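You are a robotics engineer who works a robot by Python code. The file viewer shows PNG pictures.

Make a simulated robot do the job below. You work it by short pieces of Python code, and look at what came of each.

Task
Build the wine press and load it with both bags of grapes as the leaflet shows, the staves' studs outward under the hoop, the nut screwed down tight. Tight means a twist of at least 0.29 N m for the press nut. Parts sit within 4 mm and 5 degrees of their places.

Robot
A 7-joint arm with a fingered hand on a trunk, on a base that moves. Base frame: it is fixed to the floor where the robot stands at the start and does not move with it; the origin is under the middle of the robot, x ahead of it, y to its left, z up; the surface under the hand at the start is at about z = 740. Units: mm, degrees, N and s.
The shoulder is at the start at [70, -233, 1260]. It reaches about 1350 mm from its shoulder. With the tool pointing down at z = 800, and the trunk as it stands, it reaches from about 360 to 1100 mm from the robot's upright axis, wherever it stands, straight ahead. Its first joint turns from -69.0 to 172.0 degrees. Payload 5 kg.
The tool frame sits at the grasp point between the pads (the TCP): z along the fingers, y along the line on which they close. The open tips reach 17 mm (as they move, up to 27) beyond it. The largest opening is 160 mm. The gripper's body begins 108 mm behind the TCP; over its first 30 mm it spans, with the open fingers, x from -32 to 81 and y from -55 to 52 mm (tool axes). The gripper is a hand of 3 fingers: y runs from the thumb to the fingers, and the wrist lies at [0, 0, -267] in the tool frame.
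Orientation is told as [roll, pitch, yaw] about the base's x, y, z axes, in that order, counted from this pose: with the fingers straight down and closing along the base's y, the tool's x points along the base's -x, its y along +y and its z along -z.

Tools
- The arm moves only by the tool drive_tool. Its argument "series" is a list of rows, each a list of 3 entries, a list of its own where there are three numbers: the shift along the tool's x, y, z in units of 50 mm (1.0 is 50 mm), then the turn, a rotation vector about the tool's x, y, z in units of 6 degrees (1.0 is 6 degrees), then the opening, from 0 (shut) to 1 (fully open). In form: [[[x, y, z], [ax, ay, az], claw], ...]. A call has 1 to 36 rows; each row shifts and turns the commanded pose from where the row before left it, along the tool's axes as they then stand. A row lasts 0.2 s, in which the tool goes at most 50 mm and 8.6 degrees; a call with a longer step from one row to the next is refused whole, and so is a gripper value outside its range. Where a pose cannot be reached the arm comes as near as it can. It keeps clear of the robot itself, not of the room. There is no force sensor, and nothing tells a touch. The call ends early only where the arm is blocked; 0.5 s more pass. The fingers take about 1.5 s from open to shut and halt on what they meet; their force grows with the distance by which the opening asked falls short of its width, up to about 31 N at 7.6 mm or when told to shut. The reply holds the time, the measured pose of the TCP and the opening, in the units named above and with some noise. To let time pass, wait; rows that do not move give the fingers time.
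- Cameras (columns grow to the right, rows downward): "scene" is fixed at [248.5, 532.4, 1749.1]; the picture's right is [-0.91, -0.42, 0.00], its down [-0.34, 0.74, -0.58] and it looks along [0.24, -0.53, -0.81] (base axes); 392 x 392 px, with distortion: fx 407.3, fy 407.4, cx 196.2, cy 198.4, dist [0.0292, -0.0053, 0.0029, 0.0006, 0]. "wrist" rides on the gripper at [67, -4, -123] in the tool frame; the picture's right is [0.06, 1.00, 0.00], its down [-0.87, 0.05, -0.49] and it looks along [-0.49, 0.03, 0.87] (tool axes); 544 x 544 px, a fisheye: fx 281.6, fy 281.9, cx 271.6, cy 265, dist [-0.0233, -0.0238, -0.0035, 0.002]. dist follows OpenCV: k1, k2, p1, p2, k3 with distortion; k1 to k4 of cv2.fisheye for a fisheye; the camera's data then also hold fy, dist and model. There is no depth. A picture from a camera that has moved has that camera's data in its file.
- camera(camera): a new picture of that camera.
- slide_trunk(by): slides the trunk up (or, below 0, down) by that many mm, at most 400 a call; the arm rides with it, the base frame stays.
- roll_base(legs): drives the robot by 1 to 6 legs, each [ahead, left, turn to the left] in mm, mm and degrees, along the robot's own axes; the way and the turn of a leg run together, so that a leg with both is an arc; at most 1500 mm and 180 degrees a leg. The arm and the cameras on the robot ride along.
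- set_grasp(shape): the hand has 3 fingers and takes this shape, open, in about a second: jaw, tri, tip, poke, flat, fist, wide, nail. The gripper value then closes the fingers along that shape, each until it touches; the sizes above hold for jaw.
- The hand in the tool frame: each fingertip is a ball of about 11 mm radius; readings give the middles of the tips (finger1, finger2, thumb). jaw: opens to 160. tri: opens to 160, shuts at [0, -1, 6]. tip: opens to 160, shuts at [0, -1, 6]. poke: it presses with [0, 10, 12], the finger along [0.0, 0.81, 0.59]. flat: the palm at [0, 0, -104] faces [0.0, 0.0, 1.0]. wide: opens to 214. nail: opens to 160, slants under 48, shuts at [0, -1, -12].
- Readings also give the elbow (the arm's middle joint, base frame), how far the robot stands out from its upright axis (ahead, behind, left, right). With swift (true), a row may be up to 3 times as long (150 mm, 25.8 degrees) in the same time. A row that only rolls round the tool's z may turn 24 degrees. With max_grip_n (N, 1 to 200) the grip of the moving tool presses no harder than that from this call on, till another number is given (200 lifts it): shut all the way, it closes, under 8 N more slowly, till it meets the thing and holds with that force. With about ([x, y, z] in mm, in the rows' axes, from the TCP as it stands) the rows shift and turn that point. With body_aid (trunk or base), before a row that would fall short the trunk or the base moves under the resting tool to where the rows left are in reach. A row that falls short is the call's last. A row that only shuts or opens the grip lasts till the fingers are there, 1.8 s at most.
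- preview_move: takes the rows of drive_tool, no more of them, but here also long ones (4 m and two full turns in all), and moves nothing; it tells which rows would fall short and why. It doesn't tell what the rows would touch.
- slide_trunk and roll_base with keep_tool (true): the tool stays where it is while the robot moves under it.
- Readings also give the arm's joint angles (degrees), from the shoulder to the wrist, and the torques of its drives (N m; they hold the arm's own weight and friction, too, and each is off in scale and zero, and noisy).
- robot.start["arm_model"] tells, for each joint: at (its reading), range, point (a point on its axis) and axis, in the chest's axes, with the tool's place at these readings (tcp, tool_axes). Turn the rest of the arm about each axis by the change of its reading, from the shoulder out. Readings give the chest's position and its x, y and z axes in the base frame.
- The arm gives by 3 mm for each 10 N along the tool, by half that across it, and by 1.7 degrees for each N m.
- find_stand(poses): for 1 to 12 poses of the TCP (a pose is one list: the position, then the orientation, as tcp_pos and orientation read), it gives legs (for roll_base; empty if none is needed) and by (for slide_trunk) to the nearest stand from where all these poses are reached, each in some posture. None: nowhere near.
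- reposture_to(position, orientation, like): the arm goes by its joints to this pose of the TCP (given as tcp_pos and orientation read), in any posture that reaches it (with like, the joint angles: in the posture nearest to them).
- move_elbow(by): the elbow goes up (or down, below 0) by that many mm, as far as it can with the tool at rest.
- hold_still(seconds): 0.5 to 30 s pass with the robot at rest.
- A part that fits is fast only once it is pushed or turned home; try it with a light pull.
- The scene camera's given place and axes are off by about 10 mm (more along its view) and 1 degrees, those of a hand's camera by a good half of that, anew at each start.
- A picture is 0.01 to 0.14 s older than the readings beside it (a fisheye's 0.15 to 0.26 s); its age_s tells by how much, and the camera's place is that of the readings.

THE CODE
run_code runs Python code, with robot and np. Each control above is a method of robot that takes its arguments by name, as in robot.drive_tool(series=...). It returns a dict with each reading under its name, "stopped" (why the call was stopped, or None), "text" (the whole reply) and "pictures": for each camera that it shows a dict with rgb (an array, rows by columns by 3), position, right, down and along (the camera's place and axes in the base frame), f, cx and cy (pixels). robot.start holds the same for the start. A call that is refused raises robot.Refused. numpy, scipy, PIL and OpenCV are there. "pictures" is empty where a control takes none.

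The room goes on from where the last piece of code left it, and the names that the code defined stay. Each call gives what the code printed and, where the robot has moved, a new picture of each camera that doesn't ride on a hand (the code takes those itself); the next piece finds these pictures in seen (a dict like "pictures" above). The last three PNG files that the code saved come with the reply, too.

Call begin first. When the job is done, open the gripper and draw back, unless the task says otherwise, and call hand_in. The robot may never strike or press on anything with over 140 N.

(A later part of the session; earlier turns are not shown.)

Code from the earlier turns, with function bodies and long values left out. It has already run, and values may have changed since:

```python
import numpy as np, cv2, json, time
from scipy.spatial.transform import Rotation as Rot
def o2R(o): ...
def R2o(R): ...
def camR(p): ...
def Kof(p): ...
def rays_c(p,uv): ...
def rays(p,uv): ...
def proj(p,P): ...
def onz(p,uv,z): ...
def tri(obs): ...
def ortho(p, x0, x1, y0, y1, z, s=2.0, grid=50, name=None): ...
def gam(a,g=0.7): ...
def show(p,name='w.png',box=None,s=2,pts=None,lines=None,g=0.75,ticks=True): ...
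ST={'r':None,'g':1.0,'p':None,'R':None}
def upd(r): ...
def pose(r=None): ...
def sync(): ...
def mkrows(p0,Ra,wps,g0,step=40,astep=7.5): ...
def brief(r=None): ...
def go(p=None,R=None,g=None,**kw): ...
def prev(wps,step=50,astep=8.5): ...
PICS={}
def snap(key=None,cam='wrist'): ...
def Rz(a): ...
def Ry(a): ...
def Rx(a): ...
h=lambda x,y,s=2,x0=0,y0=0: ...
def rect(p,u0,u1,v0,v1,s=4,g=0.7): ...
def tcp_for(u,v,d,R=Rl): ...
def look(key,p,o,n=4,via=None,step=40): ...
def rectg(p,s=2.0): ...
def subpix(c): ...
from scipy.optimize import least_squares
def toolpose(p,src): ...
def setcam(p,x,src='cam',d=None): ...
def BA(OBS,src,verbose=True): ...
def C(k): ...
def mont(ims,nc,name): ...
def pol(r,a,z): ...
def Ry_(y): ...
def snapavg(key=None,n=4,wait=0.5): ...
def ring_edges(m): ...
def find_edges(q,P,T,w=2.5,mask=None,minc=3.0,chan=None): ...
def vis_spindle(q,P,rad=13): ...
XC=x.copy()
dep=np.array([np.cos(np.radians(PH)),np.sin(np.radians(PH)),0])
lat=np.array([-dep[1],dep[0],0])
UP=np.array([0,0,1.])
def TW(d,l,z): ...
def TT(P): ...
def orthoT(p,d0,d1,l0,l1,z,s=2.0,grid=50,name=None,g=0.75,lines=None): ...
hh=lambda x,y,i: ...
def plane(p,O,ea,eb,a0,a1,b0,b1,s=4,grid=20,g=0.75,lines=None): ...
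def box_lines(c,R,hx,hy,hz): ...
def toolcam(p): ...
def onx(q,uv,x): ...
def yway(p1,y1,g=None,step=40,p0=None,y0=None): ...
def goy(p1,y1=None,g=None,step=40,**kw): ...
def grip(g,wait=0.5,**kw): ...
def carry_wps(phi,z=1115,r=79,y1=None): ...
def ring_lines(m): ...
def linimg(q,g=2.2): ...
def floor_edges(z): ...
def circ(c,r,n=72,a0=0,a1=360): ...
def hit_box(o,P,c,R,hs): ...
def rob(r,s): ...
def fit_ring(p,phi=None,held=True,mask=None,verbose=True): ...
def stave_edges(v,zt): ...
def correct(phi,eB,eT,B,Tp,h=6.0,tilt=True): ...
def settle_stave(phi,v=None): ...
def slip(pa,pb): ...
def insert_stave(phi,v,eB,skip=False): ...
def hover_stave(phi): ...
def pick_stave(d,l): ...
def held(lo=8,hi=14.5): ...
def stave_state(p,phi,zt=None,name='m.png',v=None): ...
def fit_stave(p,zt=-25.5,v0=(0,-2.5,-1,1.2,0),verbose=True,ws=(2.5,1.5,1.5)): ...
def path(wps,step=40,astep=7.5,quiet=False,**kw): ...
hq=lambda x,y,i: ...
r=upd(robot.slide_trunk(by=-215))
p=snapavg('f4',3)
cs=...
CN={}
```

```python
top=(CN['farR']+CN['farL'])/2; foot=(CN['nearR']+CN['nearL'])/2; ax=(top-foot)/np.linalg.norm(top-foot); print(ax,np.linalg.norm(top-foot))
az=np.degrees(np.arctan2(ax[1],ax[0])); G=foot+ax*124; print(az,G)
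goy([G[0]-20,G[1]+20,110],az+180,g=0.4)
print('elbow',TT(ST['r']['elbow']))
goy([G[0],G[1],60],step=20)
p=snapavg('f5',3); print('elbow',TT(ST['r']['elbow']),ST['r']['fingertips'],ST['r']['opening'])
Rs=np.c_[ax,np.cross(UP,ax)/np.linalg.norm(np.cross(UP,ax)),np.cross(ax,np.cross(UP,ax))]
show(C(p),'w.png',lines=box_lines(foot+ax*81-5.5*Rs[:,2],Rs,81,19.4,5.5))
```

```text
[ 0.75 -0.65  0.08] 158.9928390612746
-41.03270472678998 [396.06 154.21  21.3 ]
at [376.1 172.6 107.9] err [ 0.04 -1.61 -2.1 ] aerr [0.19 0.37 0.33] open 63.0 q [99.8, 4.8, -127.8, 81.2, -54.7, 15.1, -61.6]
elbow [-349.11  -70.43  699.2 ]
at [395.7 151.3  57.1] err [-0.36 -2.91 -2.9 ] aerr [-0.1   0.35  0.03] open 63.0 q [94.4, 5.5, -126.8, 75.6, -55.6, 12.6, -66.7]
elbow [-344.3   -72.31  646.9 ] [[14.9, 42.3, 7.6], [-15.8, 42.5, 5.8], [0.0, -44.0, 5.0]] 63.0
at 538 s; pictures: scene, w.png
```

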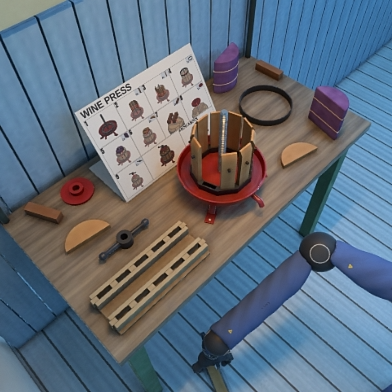

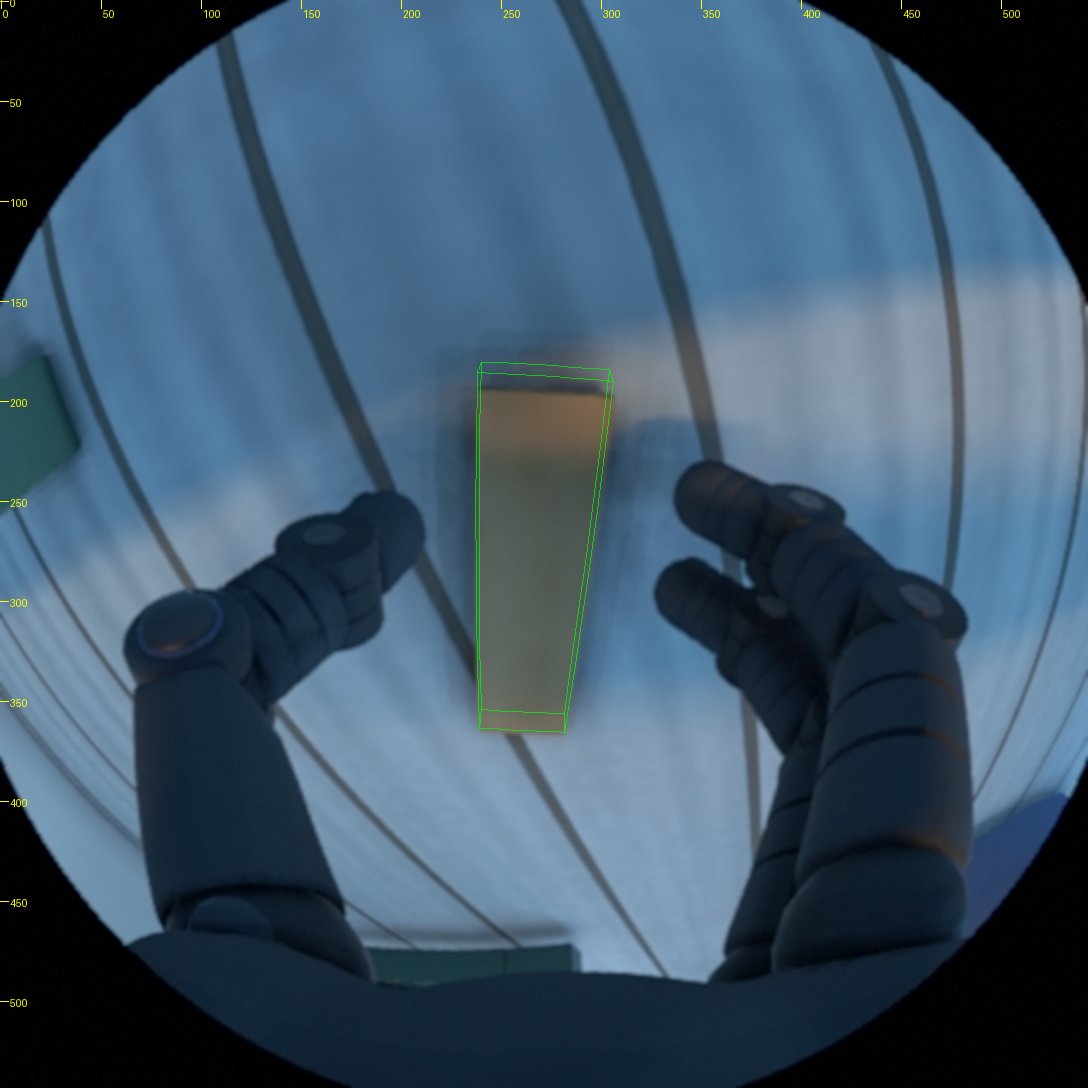

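```python
def mixpose(p=None):
    return toolpose(p,'mix')
q=C(p); ends=np.array([onz(q,[h(480,390)],22)[0],onz(q,[h(607,396)],22)[0],onz(q,[h(480,732)],11.2)[0],onz(q,[h(565,735)],11.2)[0]])
t,R=mixpose(p); print((ends-t)@R)
top=ends[:2].mean(0); foot=ends[2:].mean(0); ax=(top-foot)/np.linalg.norm(top-foot); print(np.linalg.norm(top-foot))
G=top-ax*37; off=t-ST['p']; print(off)
goy([G[0]-off[0],G[1]-off[1],30-off[2]],g=0.36,step=10)
for z in (22,19,17,15.5):
    p=snapavg('f6',1); t,R=mixpose(p); print(t-G,t[2],ST['r']['joint torques'],ST['r']['fingertips'])
    go(ST['p']+UP*(z-t[2]),quiet=True)
p=snapavg('f6',2); t,R=mixpose(p); print(t-G,t[2],ST['p'],ST['r']['joint torques'],ST['r']['fingertips'])
show(C(p),'w.png')
```

```text
[[  30.37  -20.95   35.22]
 [  30.83   16.12   35.31]
 [-128.16  -21.65   46.14]
 [-127.52   17.43   46.23]]
158.8149277339744
[-0.04 -2.85 -2.71]
at [394.1 158.   30.3] err [ 1.35 -2.07 -2.41] aerr [-0.09  0.21  0.03] open 56.6 q [92.3, 4.6, -127.3, 74.1, -54.7, 11.6, -66.8]
[ 0.63 -0.6  10.2 ] 29.68024006749735 [40.1, 0.42, 18.53, -0.5, -0.21, 0.45, -0.49] [[15.1, 38.9, 6.5], [-14.2, 38.8, 7.4], [0.1, -40.5, 4.4]]
[-0.02 -0.48  1.71] 21.198659771673306 [40.41, 0.31, 18.32, -0.35, -0.22, 0.47, -0.46] [[15.1, 38.9, 6.5], [-14.2, 38.8, 7.4], [0.1, -40.5, 4.4]]
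[ 0.28 -0.61  1.47] 20.955576676121176 [40.36, 0.12, 18.36, -0.55, -0.15, 0.5, -0.47] [[15.1, 38.9, 6.5], [-14.2, 38.8, 7.4], [0.1, -40.5, 4.4]]
[ 0.25 -0.92 -1.35] 18.130375564164112 [37.68, -0.4, 16.21, -0.03, 0.15, 0.42, -0.48] [[14.9, 38.7, 6.1], [-14.2, 38.8, 7.4], [0.1, -40.5, 4.4]]
[ 0.45 -0.68 -1.55] 17.9291684827544 [392.75 160.07  16.24] [35.14, 0.06, 13.74, -0.27, 0.62, 0.16, -0.47] [[14.9, 39.8, 6.0], [-15.1, 39.7, 6.6], [-0.3, -41.2, 4.9]]
at 544 s; pictures: scene, w.png
```

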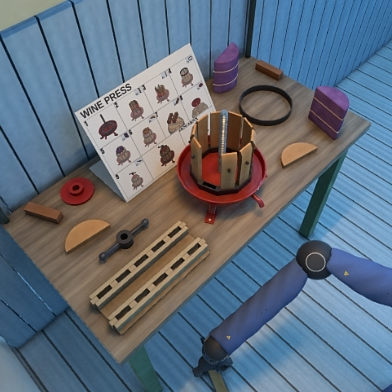

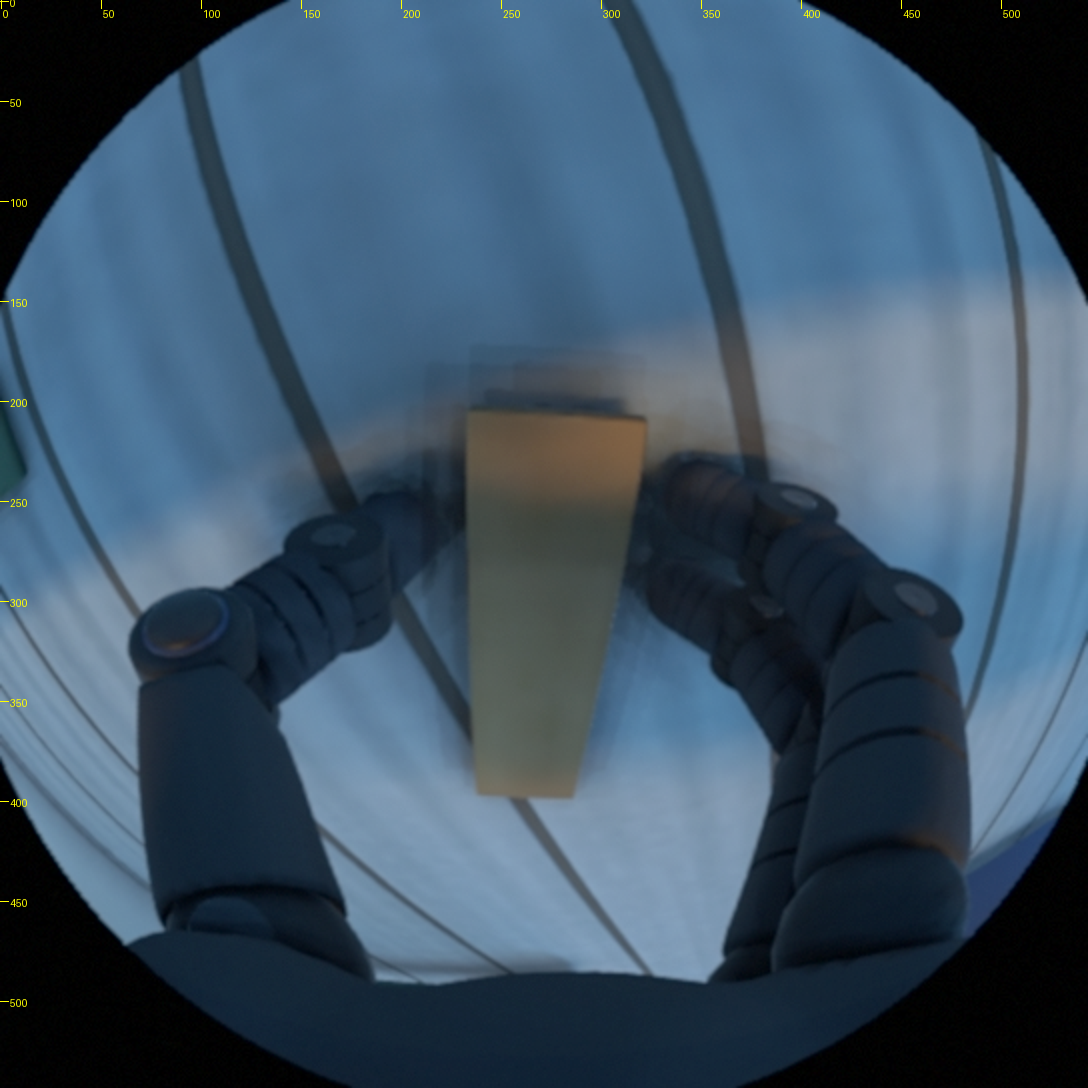

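```python
go(ST['p']+UP*3,quiet=True); upd(robot.hold_still(seconds=0.5)); print(ST['r']['joint torques'],ST['r']['tcp_pos'])
grip(42/160); grip(37/160); grip(33/160)
p=snapavg('f7',2); I1=show(p,None,box=(180,170,380,420),s=3)
go(ST['p']+UP*25,step=5)
p=snapavg('f8',2); I2=show(p,None,box=(180,170,380,420),s=3); print(ST['r']['opening'],ST['r']['fingertips'])
mont([I1,I2],2,'w.png')
```

```text
[38.19, -0.94, 18.48, 0.33, 1.04, 0.65, -0.45] [393.6, 157.1, 18.8]
open 40.2 [[15.3, 29.5, 5.0], [-14.5, 29.2, 5.4], [-0.1, -28.5, 3.1]] None
open 37.1 [[15.1, 29.4, 6.5], [-15.4, 30.4, 6.1], [0.3, -29.7, 4.0]] None
open 37.0 [[15.4, 28.4, 6.2], [-14.7, 28.8, 5.4], [0.4, -28.5, 3.4]] None
at [392.  156.6  42.1] err [-0.75 -3.47 -2.14] aerr [-0.23  0.2   0.03] open 37.0 q [93.0, 5.0, -126.7, 75.0, -55.4, 11.5, -66.6]
37.0 [[15.4, 28.4, 6.2], [-14.7, 28.8, 5.4], [0.4, -28.5, 3.4]]
at 551 s; pictures: scene, w.png
```

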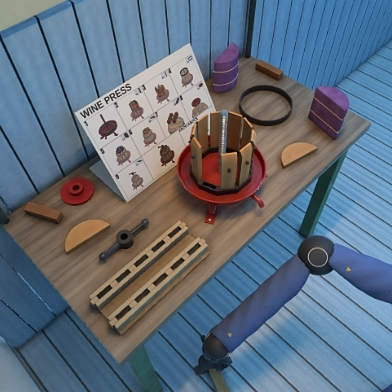

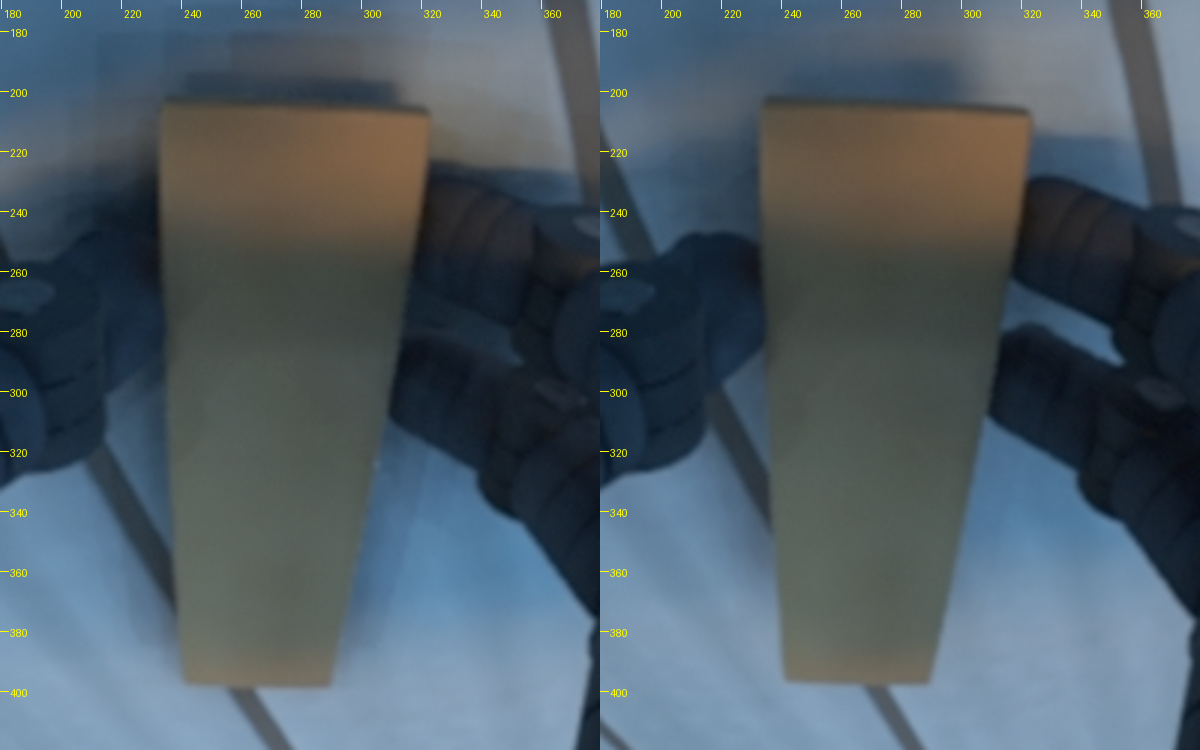

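```python
RH=np.c_[UP,-lat,dep]
def slerpR(Ra,Rb,t): return Ra@Rot.from_rotvec(Rot.from_matrix(Ra.T@Rb).as_rotvec()*t).as_matrix()
w=[(TW(-300,230,70),Ry_(160.3)),(TW(-310,190,130),slerpR(Ry_(160.3),RH,.33)),(TW(-320,170,170),slerpR(Ry_(160.3),RH,.66)),(TW(-320,160,175),RH)]
prev(w)
print(robot.find_stand(poses=[list(TW(-122,291,z))+list(R2o(RH)) for z in (870,960)])['text'])
```

```text
would fall short: row 4 (row 4: joint 3, 5 at its end (1 is at the shoulder); short by 12.0 mm and 31.0 degrees; the last pose is in reach with the trunk moved by 250.0 mm; with body_aid the robot looks for a place from which the rows are in reach)
fingertips at the last pose, as now bent (base frame): [[281.0, 38.0, 189.0], [281.0, 37.0, 159.0], [298.0, 92.0, 174.0]]
solution.py:74: UserWarning: Gimbal lock detected. Setting third angle to zero since it is not possible to uniquely determine all angles.
legs: []
by: 0.0
at 551 s; pictures: scene
```

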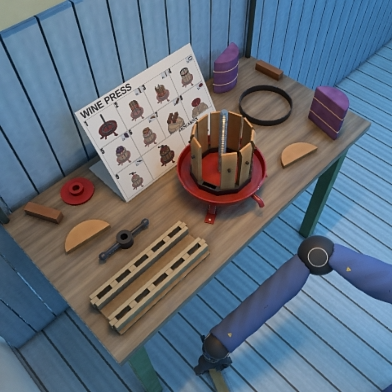

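```python
def chk(ref='f8'):
    p=snapavg('t',1); g=lambda p:cv2.cvtColor(p['rgb'],cv2.COLOR_RGB2GRAY).astype(np.float32)
    print('open',ST['r']['opening'],ST['r']['fingertips'],'elbow',TT(ST['r']['elbow']),'tcp',TT(ST['r']['tcp_pos'])); held(35,40); return p
goy(TW(-370,220,70),160.3,step=15,astep=4); chk()
for by in (300,300,290):
    r=upd(robot.slide_trunk(by=by)); sync(); p=chk()
mont([show(PICS['f8'],None,box=(180,170,380,420),s=3),show(p,None,box=(180,170,380,420),s=3)],2,'w.png')
w=[(TW(-300,290,1000),slerpR(Ry_(160.3),RH,.1)),(TW(-200,290,1000),slerpR(Ry_(160.3),RH,.4)),(TW(-130,290,980),slerpR(Ry_(160.3),RH,.7)),(TW(-120,290,960),RH),(TW(-120,290,875),RH)]
prev(w)
```

```text
at [257.8 139.3  69.6] err [-0.14 -1.87 -0.4 ] aerr [-0.11  0.57 -0.1 ] open 37.0 q [98.3, 10.2, -127.9, 98.4, -53.2, 3.3, -74.0]
open 37.0 [[15.4, 28.4, 6.2], [-14.7, 28.8, 5.4], [0.4, -28.5, 3.4]] elbow [-331.09 -118.68  687.5 ] tcp [-369.47  218.1    70.  ]
open 37.0 [[15.4, 28.4, 6.2], [-14.7, 28.8, 5.4], [0.4, -28.5, 3.4]] elbow [-333.92 -121.17  988.9 ] tcp [-369.89  218.69  369.1 ]
open 37.0 [[15.4, 28.4, 6.2], [-14.7, 28.8, 5.4], [0.4, -28.5, 3.4]] elbow [-331.87 -119.48 1284.7 ] tcp [-368.58  218.31  668.5 ]
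open 36.7 [[15.4, 28.4, 6.2], [-14.7, 28.8, 5.4], [0.4, -28.5, 3.4]] elbow [-331.94 -120.47 1579.4 ] tcp [-368.79  217.7   960.1 ]
every row is in reach
fingertips at the last pose, as now bent (base frame): [[513.0, 96.0, 891.0], [513.0, 95.0, 861.0], [531.0, 151.0, 876.0]]
at 569 s; pictures: scene, w.png
```

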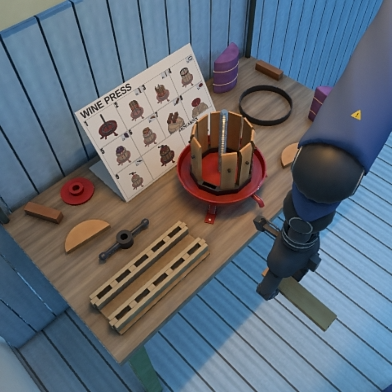

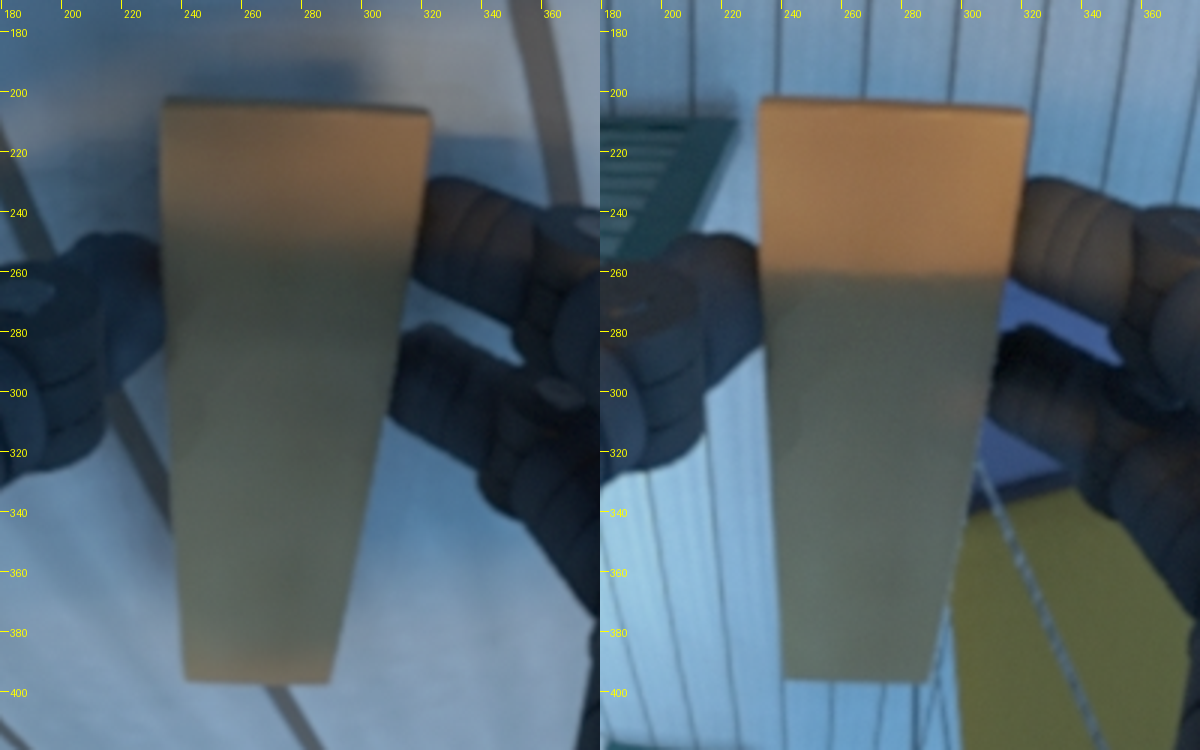

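```python
path(w[:3],step=15,astep=4); chk()
path(w[3:4],step=15,astep=4); p=chk(); p=snapavg('g0',4)
def slot_lines(d,l,z=780,hd=6.7,hl=20.5): return [np.linspace(TW(d+a*hd,l+b*hl,z),TW(d+c*hd,l+e*hl,z),6) for a,b,c,e in ((-1,-1,-1,1),(-1,1,1,1),(1,1,1,-1),(1,-1,-1,-1))]
show(C(p),'w.png',lines=sum([slot_lines(-118.4,230.5+60*i) for i in range(5)],[]))
mont([orthoT(C(k),-145,-20,190,380,780,s=6,grid=10) for k in ('b1','b1b')],1,'m.png')
```

```text
at [508.5 129.2 981.3] err [1.01 3.03 1.3 ] aerr [-0.18  0.17 -0.05] open 36.7 q [86.9, -2.4, -130.4, 78.6, -71.5, -56.4, -65.8]
open 36.7 [[15.4, 28.4, 6.2], [-14.7, 28.8, 5.4], [0.4, -28.4, 4.6]] elbow [-371.91   -0.84 1464.4 ] tcp [-130.07  293.2   981.3 ]
at [518.1 122.6 961.4] err [ 1.2 -0.2  1.4] aerr [-0.2  0.   0. ] open 36.7 q [69.0, -2.4, -120.4, 61.5, -80.2, -96.5, -64.8]
open 36.7 [[15.4, 28.4, 6.2], [-14.5, 28.7, 6.2], [0.4, -28.4, 4.6]] elbow [-410.37  -13.55 1298.6 ] tcp [-120.06  292.85  962.8 ]
at 579 s; pictures: scene, w.png, m.png
```

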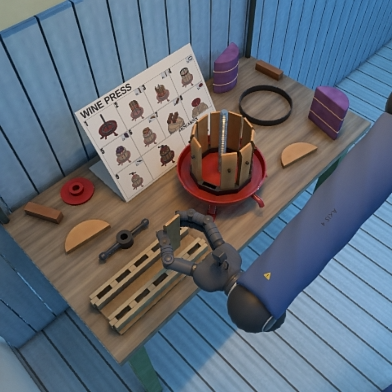

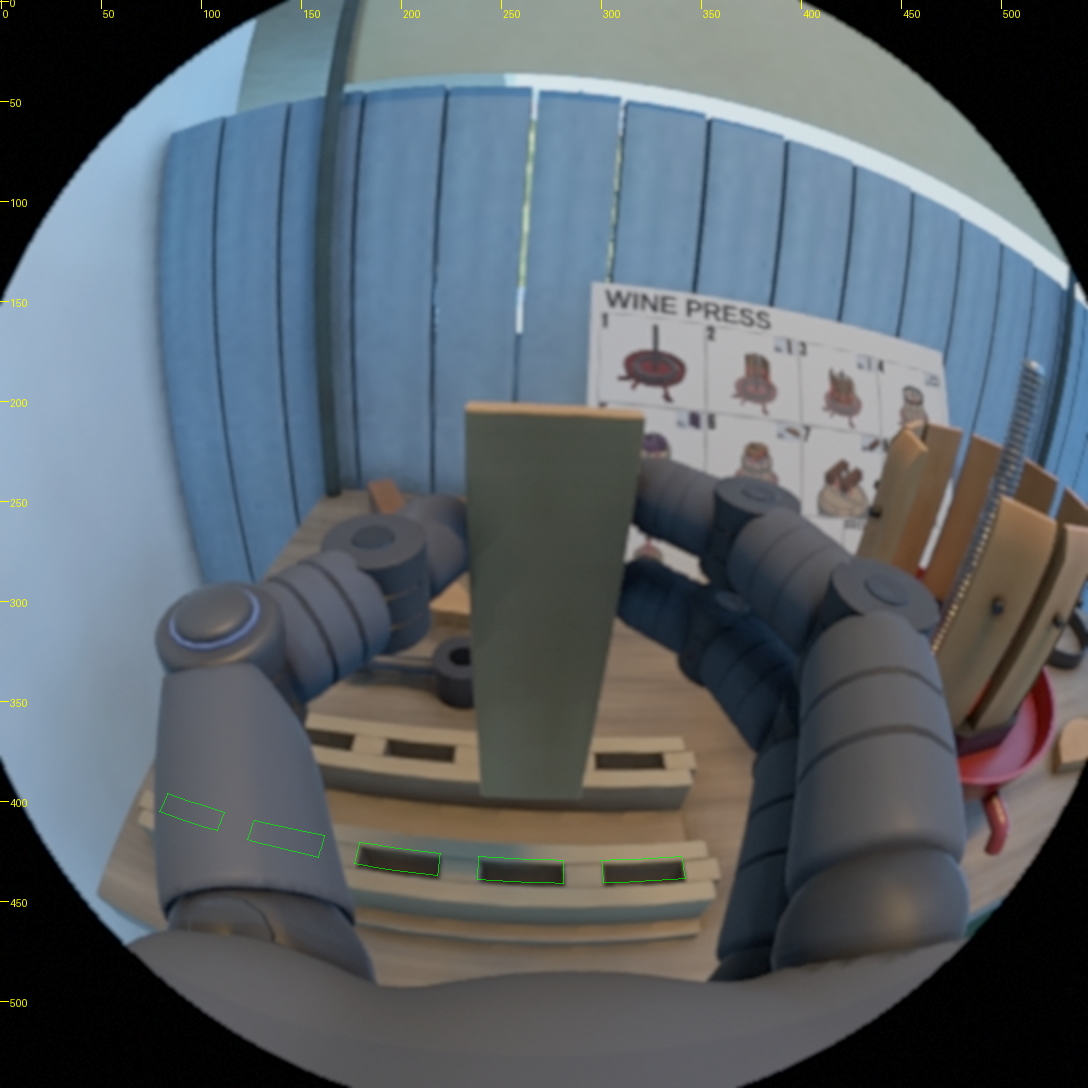

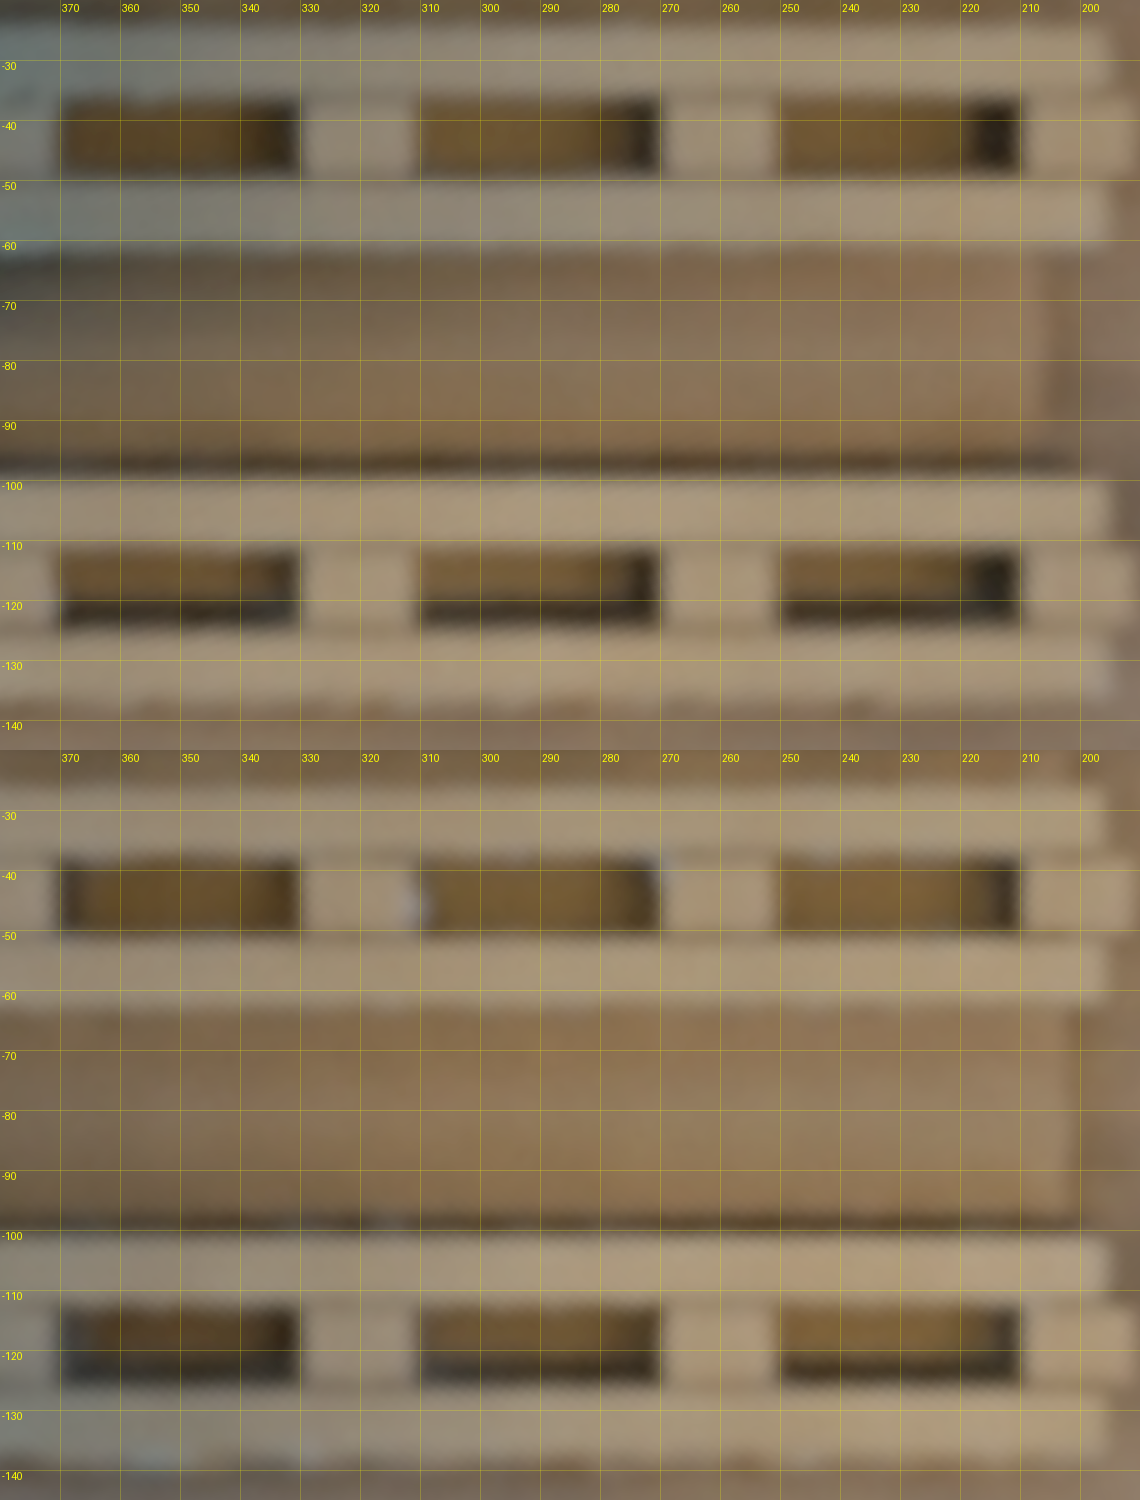

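```python
def face_edges(u,W=19.3,Ln=160.5):
    # u: foot-edge centre of the plain face (tool frame), rotation vector; face axes: x along the stave, y across, z into the stave
    Q=Rot.from_rotvec(u[3:6],degrees=True).as_matrix(); P=[];T=[]
    for x in np.r_[np.linspace(4,95,14),np.linspace(152,157,3)]:
        for s in (-1,1): P.append([x,s*W,0]); T.append([1,0,0])
    for y in np.linspace(-16,16,9):
        P.append([0,y,0]); T.append([0,1,0]); P.append([Ln,y,0]); T.append([0,1,0])
    return u[:3]+np.array(P)@Q.T,np.array(T,float)@Q.T
def fit_face(p,u0,W=19.3,Ln=160.5):
    q=toolcam(p); L=linimg(q); u=np.array(u0,float)
    for w in (3,1.5,1.5):
        P,T=face_edges(u,W,Ln); e,n,ok,g=find_edges(q,P,T,w,None,2,chan=L)
        s=least_squares(lambda u:np.r_[rob(np.sum((proj(q,face_edges(u,W,Ln)[0])-e)*n,1)[ok],.4),(u-u0)*[.05,.05,.1,.1,.1,.1]],u); u=s.x
    print('face',u,np.median(np.abs(s.fun)).round(2),ok.sum()); return u
def rack_edges():
    P=[];T=[]
    for d in (-118.4,-43.6):
      for i in range(3):
        l=230.5+60*i
        for s in (-1,1):
            for y in np.linspace(-16,16,5): P.append(TW(d+s*7,l+y,780)); T.append(lat)
            for x in (-3,0,3): P.append(TW(d+x,l+s*20.7,780)); T.append(dep)
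    return np.array(P),np.array(T)
MH=np.zeros((544,544),np.uint8); cv2.fillPoly(MH,[np.array([(165,345),(232,345),(236,403),(296,403),(305,345),(355,345),(370,385),(355,470),(190,470),(172,430)])],255)
def fit_rack(p):
    d=np.zeros(6); L=linimg(p); P,T=rack_edges()
    for w in (3,2,1.5):
        q=setcam(p,XC,'mix',d); e,n,ok,g=find_edges(q,P,T,w,MH,5,chan=L)
        s=least_squares(lambda u:np.r_[rob(np.sum((proj(setcam(p,XC,'mix',u),P)-e)*n,1),.4)[ok],u[:3]/1.5*0.4,u[3:]/0.15*0.4],d); d=s.x
    t,R=toolpose(p,'mix'); return t+d[:3],Rot.from_rotvec(d[3:],degrees=True).as_matrix()@R,setcam(p,XC,'mix',d),d,ok.sum()
u0=np.array([-124,-0.5,7.5,0,3.8,0])
for k in ('f8','g0'):
    for W,Ln in ((19.3,160.5),(19.0,160),(19.5,162)): u=fit_face(PICS[k],u0,W,Ln)
u=fit_face(PICS['g0'],u0)
def hstate(p,u,name='m.png'):
    t,R,q,d,n=fit_rack(p); Q=R@Rot.from_rotvec(u[3:6],degrees=True).as_matrix(); F=t+R@u[:3]+Q[:,2]*5.6
    e=TT(F)-[-118.4,290.5,780]; rv=Rot.from_matrix(RH@Q.T).as_rotvec(degrees=True)
    print('foot d,l,h',e,'rot needed (d,l,z)',np.array([rv@dep,rv@lat,rv[2]]),'rackfit',d[:3],n,'tq',p['rd']['joint torques'][:6])
    show(q,name,box=(200,340,340,450),s=7,lines=slot_lines(-118.4,290.5,780,7,20.7),pts=t+face_edges(u)[0]@R.T)
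    return e,rv
e,rv=hstate(PICS['g0'],u)
```

```text
face [-125.65    1.34    8.85    0.64    2.72   -0.92] 0.16 37
face [-123.42    1.12    7.34    0.62    3.97   -0.73] 0.08 33
face [-124.74    1.56    8.25    0.52    3.2    -0.84] 0.13 35
face [-120.2     1.69    4.53    0.63    6.47   -0.7 ] 0.18 49
face [-123.15    0.88    6.66    0.3     3.95   -0.9 ] 0.14 37
face [-122.29    1.89    5.91    0.57    6.26   -0.78] 0.19 50
face [-120.2     1.69    4.53    0.63    6.47   -0.7 ] 0.18 49
foot d,l,h [11.23 -0.7  62.92] rot needed (d,l,z) [ 0.92  6.56 -0.71] rackfit [2.03 0.08 0.81] 77 tq [36.75, -5.01, 15.62, 2.28, -1.29, -0.65]
at 579 s; pictures: m.png
```

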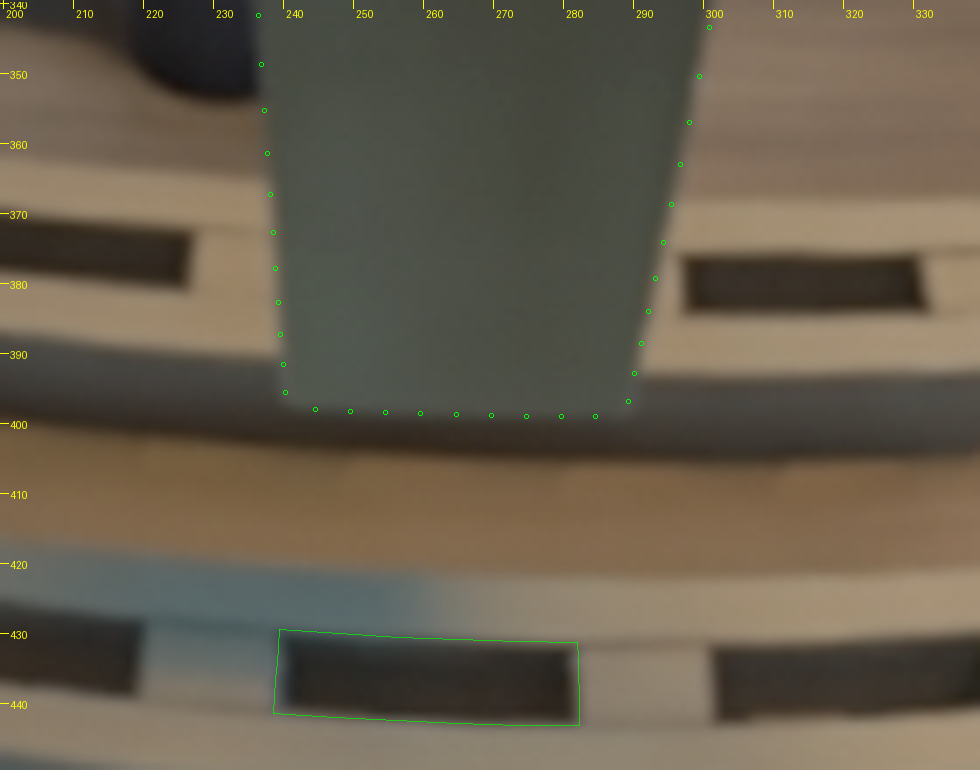

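```python
_fe=face_edges
face_edges=lambda u,W=19.0,Ln=160.: _fe(u,W,Ln)
u=fit_face(PICS['g0'],u0,19.0,160.)
def hcorrect(e,rv,h,k=1.0,step=8):
    ft=np.array([-123,1,12.]); foot=ST['p']+ST['R']@ft+(-k*e[0])*dep+(-k*e[1])*lat+(h-e[2])*UP
    R=Rot.from_rotvec(rv,degrees=True).as_matrix()@ST['R']; go(foot-R@ft,R,step=step,astep=2,quiet=True)
e,rv=hstate(PICS['g0'],u); hcorrect(e,rv,20)
p=snapavg('g1'); u=fit_face(p,u,19.0,160.); e,rv=hstate(p,u); hcorrect(e,rv,6)
p=snapavg('g2'); u1=fit_face(p,u,19.0,160.); e,rv=hstate(p,u); brief()
```

```text
face [-123.15    0.88    6.66    0.3     3.95   -0.9 ] 0.14 37
foot d,l,h [13.39  0.07 59.73] rot needed (d,l,z) [ 1.13  4.05 -0.37] rackfit [2.03 0.08 0.81] 77 tq [36.75, -5.01, 15.62, 2.28, -1.29, -0.65]
face [-119.96    1.16    4.65    0.81    6.35   -0.62] 0.16 44
foot d,l,h [-2.64  0.62 23.5 ] rot needed (d,l,z) [-0.25  2.23 -0.84] rackfit [1.12 0.44 2.06] 46 tq [36.97, -4.68, 15.48, 2.09, -1.27, -0.66]
face [-118.96    2.18    4.1    -0.28    7.07   -1.22] 0.18 52
foot d,l,h [ 1.22 -0.98  6.2 ] rot needed (d,l,z) [-0.    0.25  0.22] rackfit [ 2.42 -0.82  1.67] 35 tq [37.08, -4.69, 14.47, 1.4, -1.24, -0.66]
t 582.1 pos [519.1, 121.7, 905.2] ori [-5.5, 83.8, 153.7] open 36.7 q [70.2, -4.4, -128.0, 60.3, -67.2, -84.8, -71.2] stopped None
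at 582 s; pictures: scene, m.png
```

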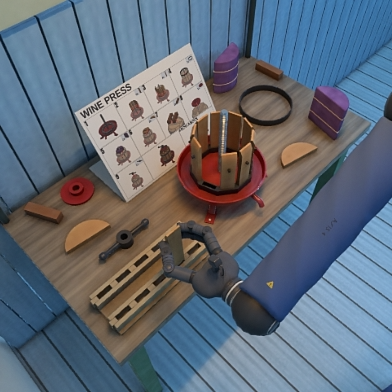

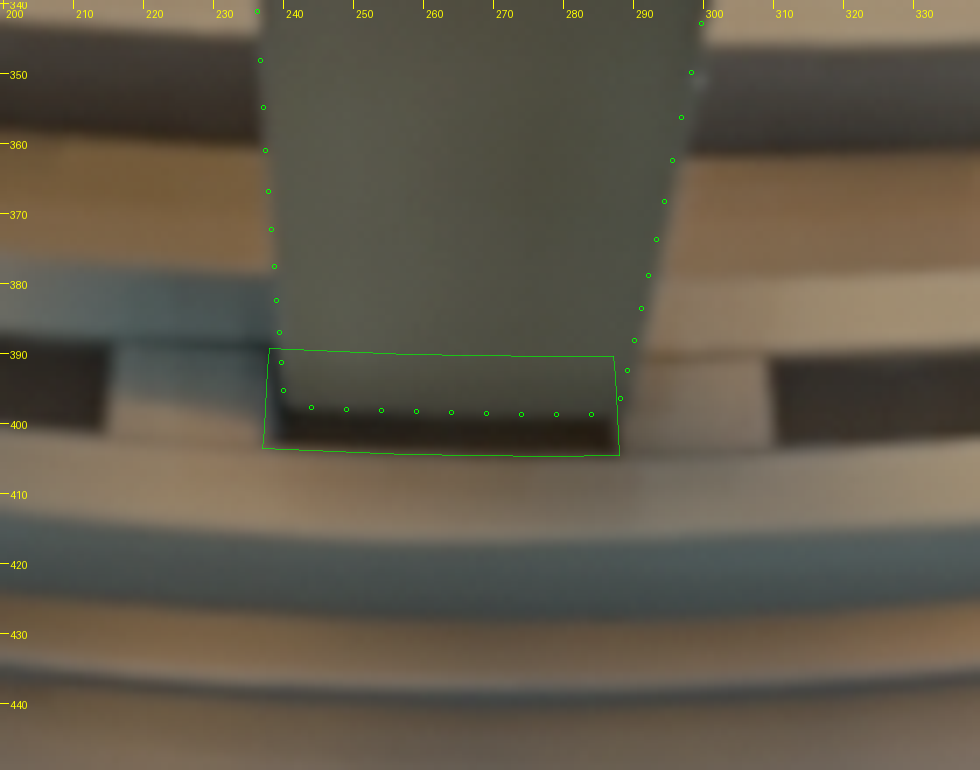

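```python
ua=np.array([-123.15,0.88,6.66,0.3,3.95,-0.9]); ub=np.array([-119.96,1.16,4.65,0.81,6.35,-0.62])
mont([show(toolcam(PICS[k]),None,box=(220,190,335,235),s=7,pts=face_edges(uu)[0]) for k in ('f8','g0','g2') for uu in (ua,ub)],2,'w.png')
```

```text
at 582 s; pictures: w.png
```

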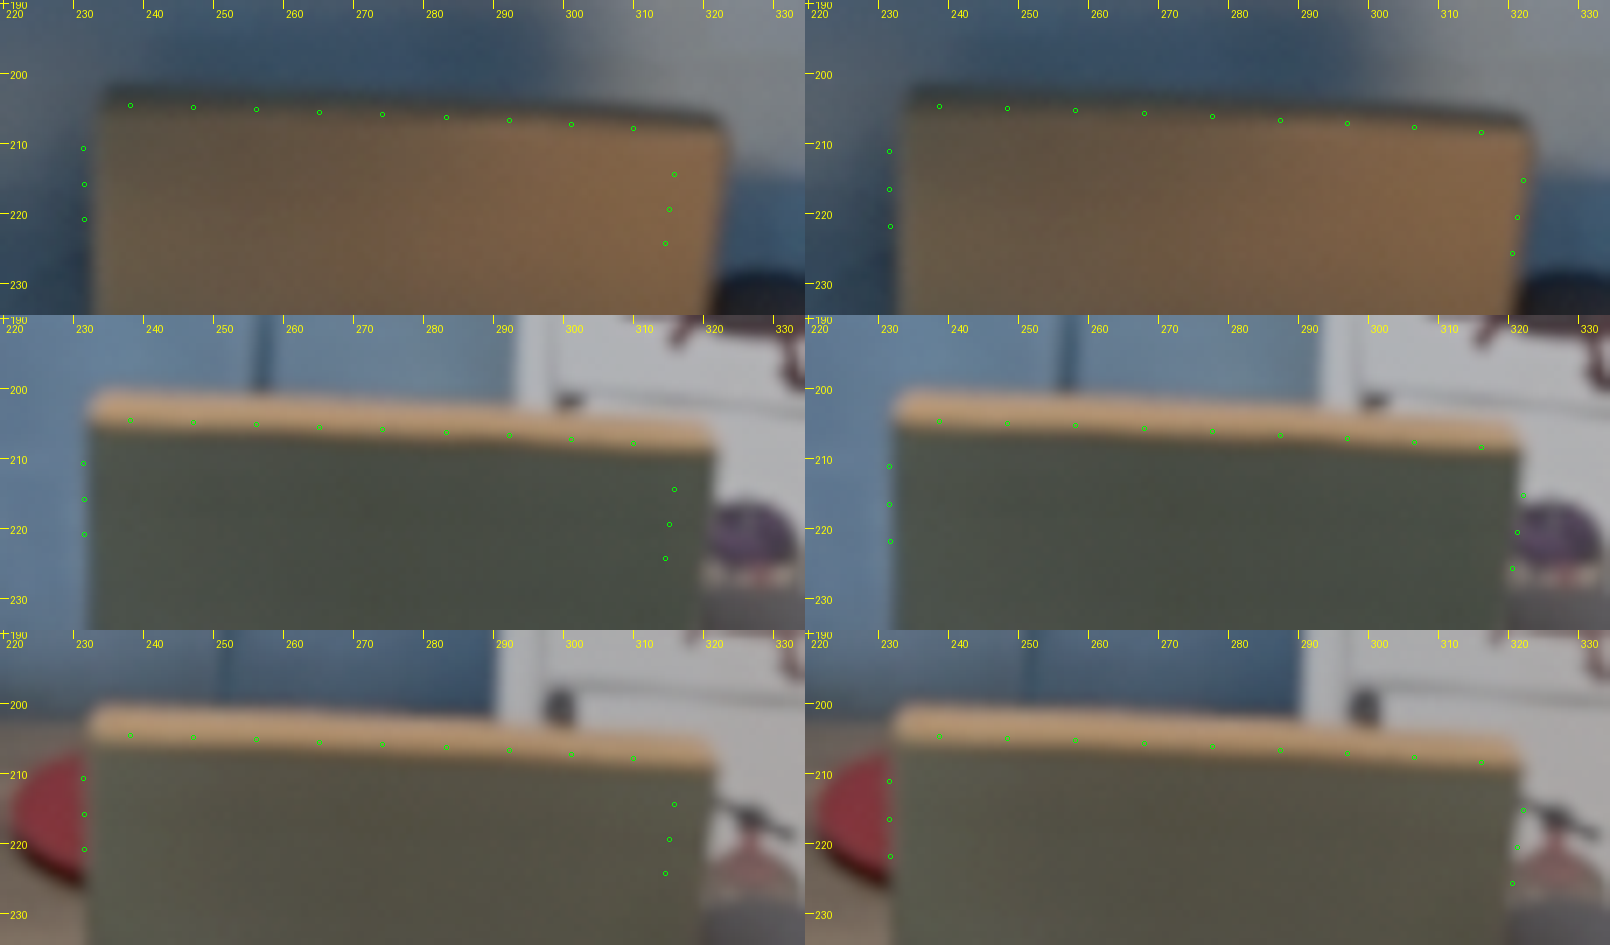

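```python
u=np.array([-121,1.5,5.3,0.6,6.35,-0.75])
e,rv=hstate(p,u); hcorrect(e,rv*0,2)
ims=[]
for i in range(3):
    p=snapavg('g3',3); e,rv=hstate(p,u); ims.append(show(p,None,box=(220,375,310,420),s=9))
    tq=p['rd']['joint torques']
    if abs(tq[5]+0.66)>0.35 or abs(tq[4]+1.25)>0.6 or i==2: break
    hcorrect(e,rv*0,e[2]-2.5,k=0.7)
mont(ims,1,'w.png')
```

```text
foot d,l,h [ 1.75 -1.34  5.09] rot needed (d,l,z) [0.14 0.24 0.42] rackfit [ 2.42 -0.82  1.67] 35 tq [37.08, -4.69, 14.47, 1.4, -1.24, -0.66]
foot d,l,h [-1.01 -0.28  1.01] rot needed (d,l,z) [0.18 0.25 0.39] rackfit [ 2.19 -0.4   1.92] 31 tq [37.16, -5.27, 13.96, 1.33, -1.25, -0.73]
foot d,l,h [ 0.03  0.61 -1.63] rot needed (d,l,z) [0.13 0.25 0.47] rackfit [ 1.44 -0.58  1.51] 31 tq [37.06, -5.24, 13.69, 1.08, -1.06, -0.67]
foot d,l,h [-0.23  0.13 -3.65] rot needed (d,l,z) [0.14 0.25 0.35] rackfit [ 2.16 -0.28  1.7 ] 31 tq [37.15, -5.11, 13.78, 1.05, -1.17, -0.67]
at 586 s; pictures: scene, m.png, w.png
```

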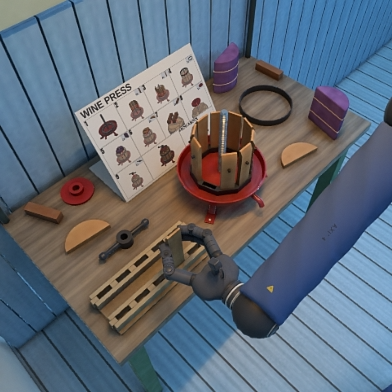

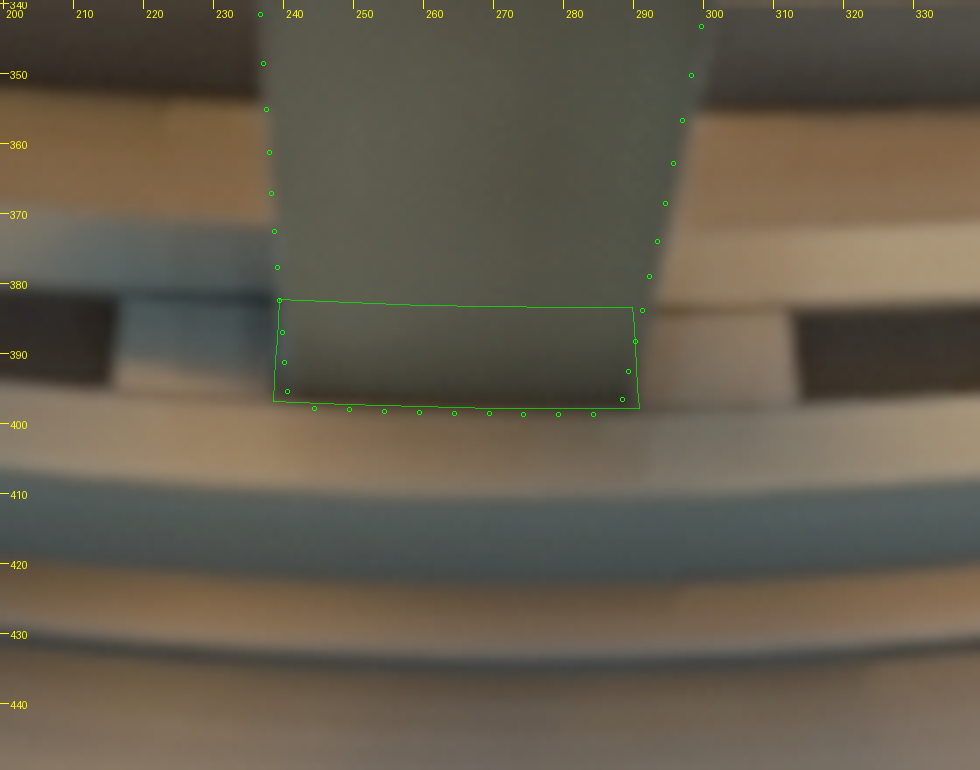

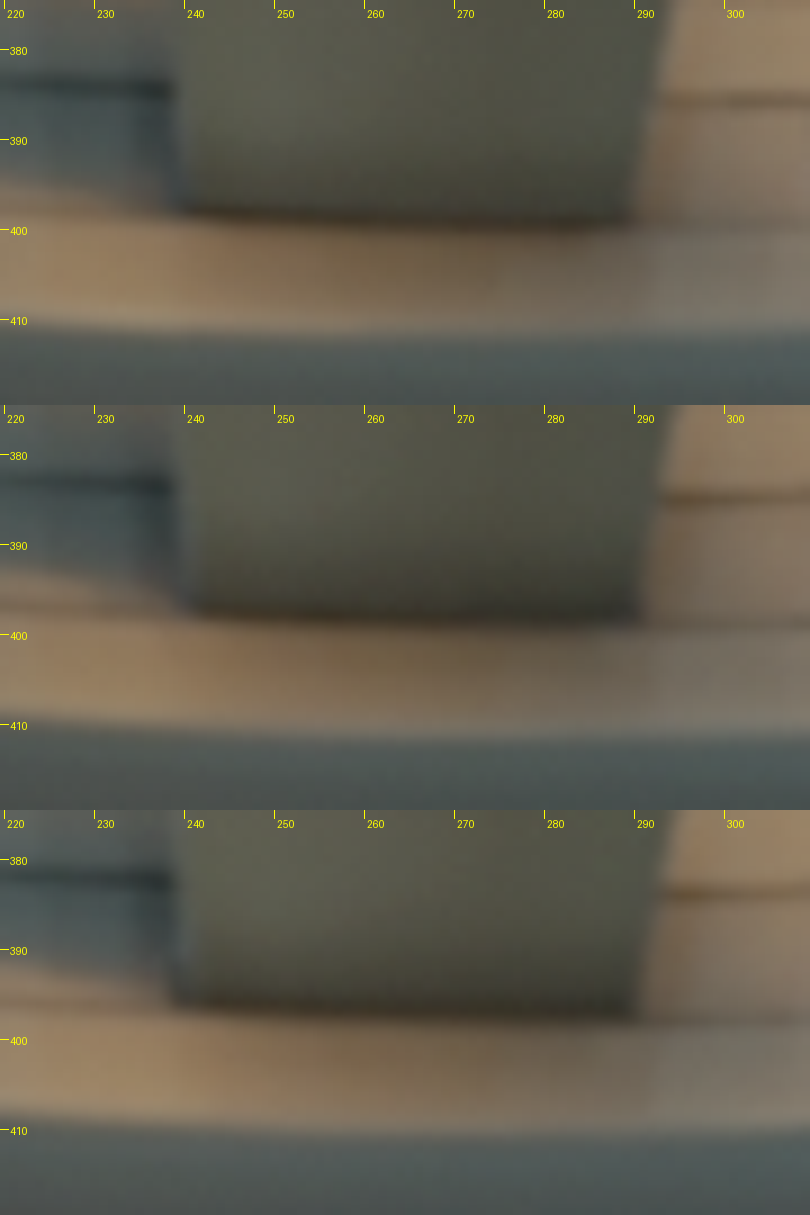

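```python
for hz in (-10,-18,-26,-29.5):
    hcorrect(e,rv*0,hz,k=0.7,step=4)
    p=snapavg('g3',2); e,rv=hstate(p,u); tq=p['rd']['joint torques']
    if abs(tq[5]+0.66)>0.5 or abs(tq[4]+1.2)>0.8: print('contact'); break
show(p,'w.png'); brief()
```

```text
foot d,l,h [-0.42 -0.44 -9.02] rot needed (d,l,z) [0.05 0.21 0.27] rackfit [ 2.23 -0.36  2.11] 29 tq [37.21, -5.01, 13.62, 0.96, -1.35, -0.7]
foot d,l,h [ -0.18  -0.03 -18.07] rot needed (d,l,z) [0.1  0.19 0.39] rackfit [2.08 0.34 2.42] 28 tq [36.75, -4.9, 12.96, 0.94, -1.28, -0.65]
foot d,l,h [ -0.11  -0.18 -25.37] rot needed (d,l,z) [0.18 0.21 0.4 ] rackfit [ 1.51 -0.84  3.17] 25 tq [36.58, -5.11, 12.68, 0.52, -1.29, -0.69]
foot d,l,h [  0.87  -0.01 -28.46] rot needed (d,l,z) [0.09 0.32 0.35] rackfit [1.99 0.16 2.93] 25 tq [33.97, -5.65, 11.34, 1.11, -0.67, 0.26]
contact
t 591.1 pos [519.1, 122.0, 870.0] ori [-6.0, 83.9, 153.2] open 36.3 q [68.6, -6.9, -133.0, 55.7, -62.1, -81.6, -72.4] stopped None
at 591 s; pictures: scene, m.png, w.png
```

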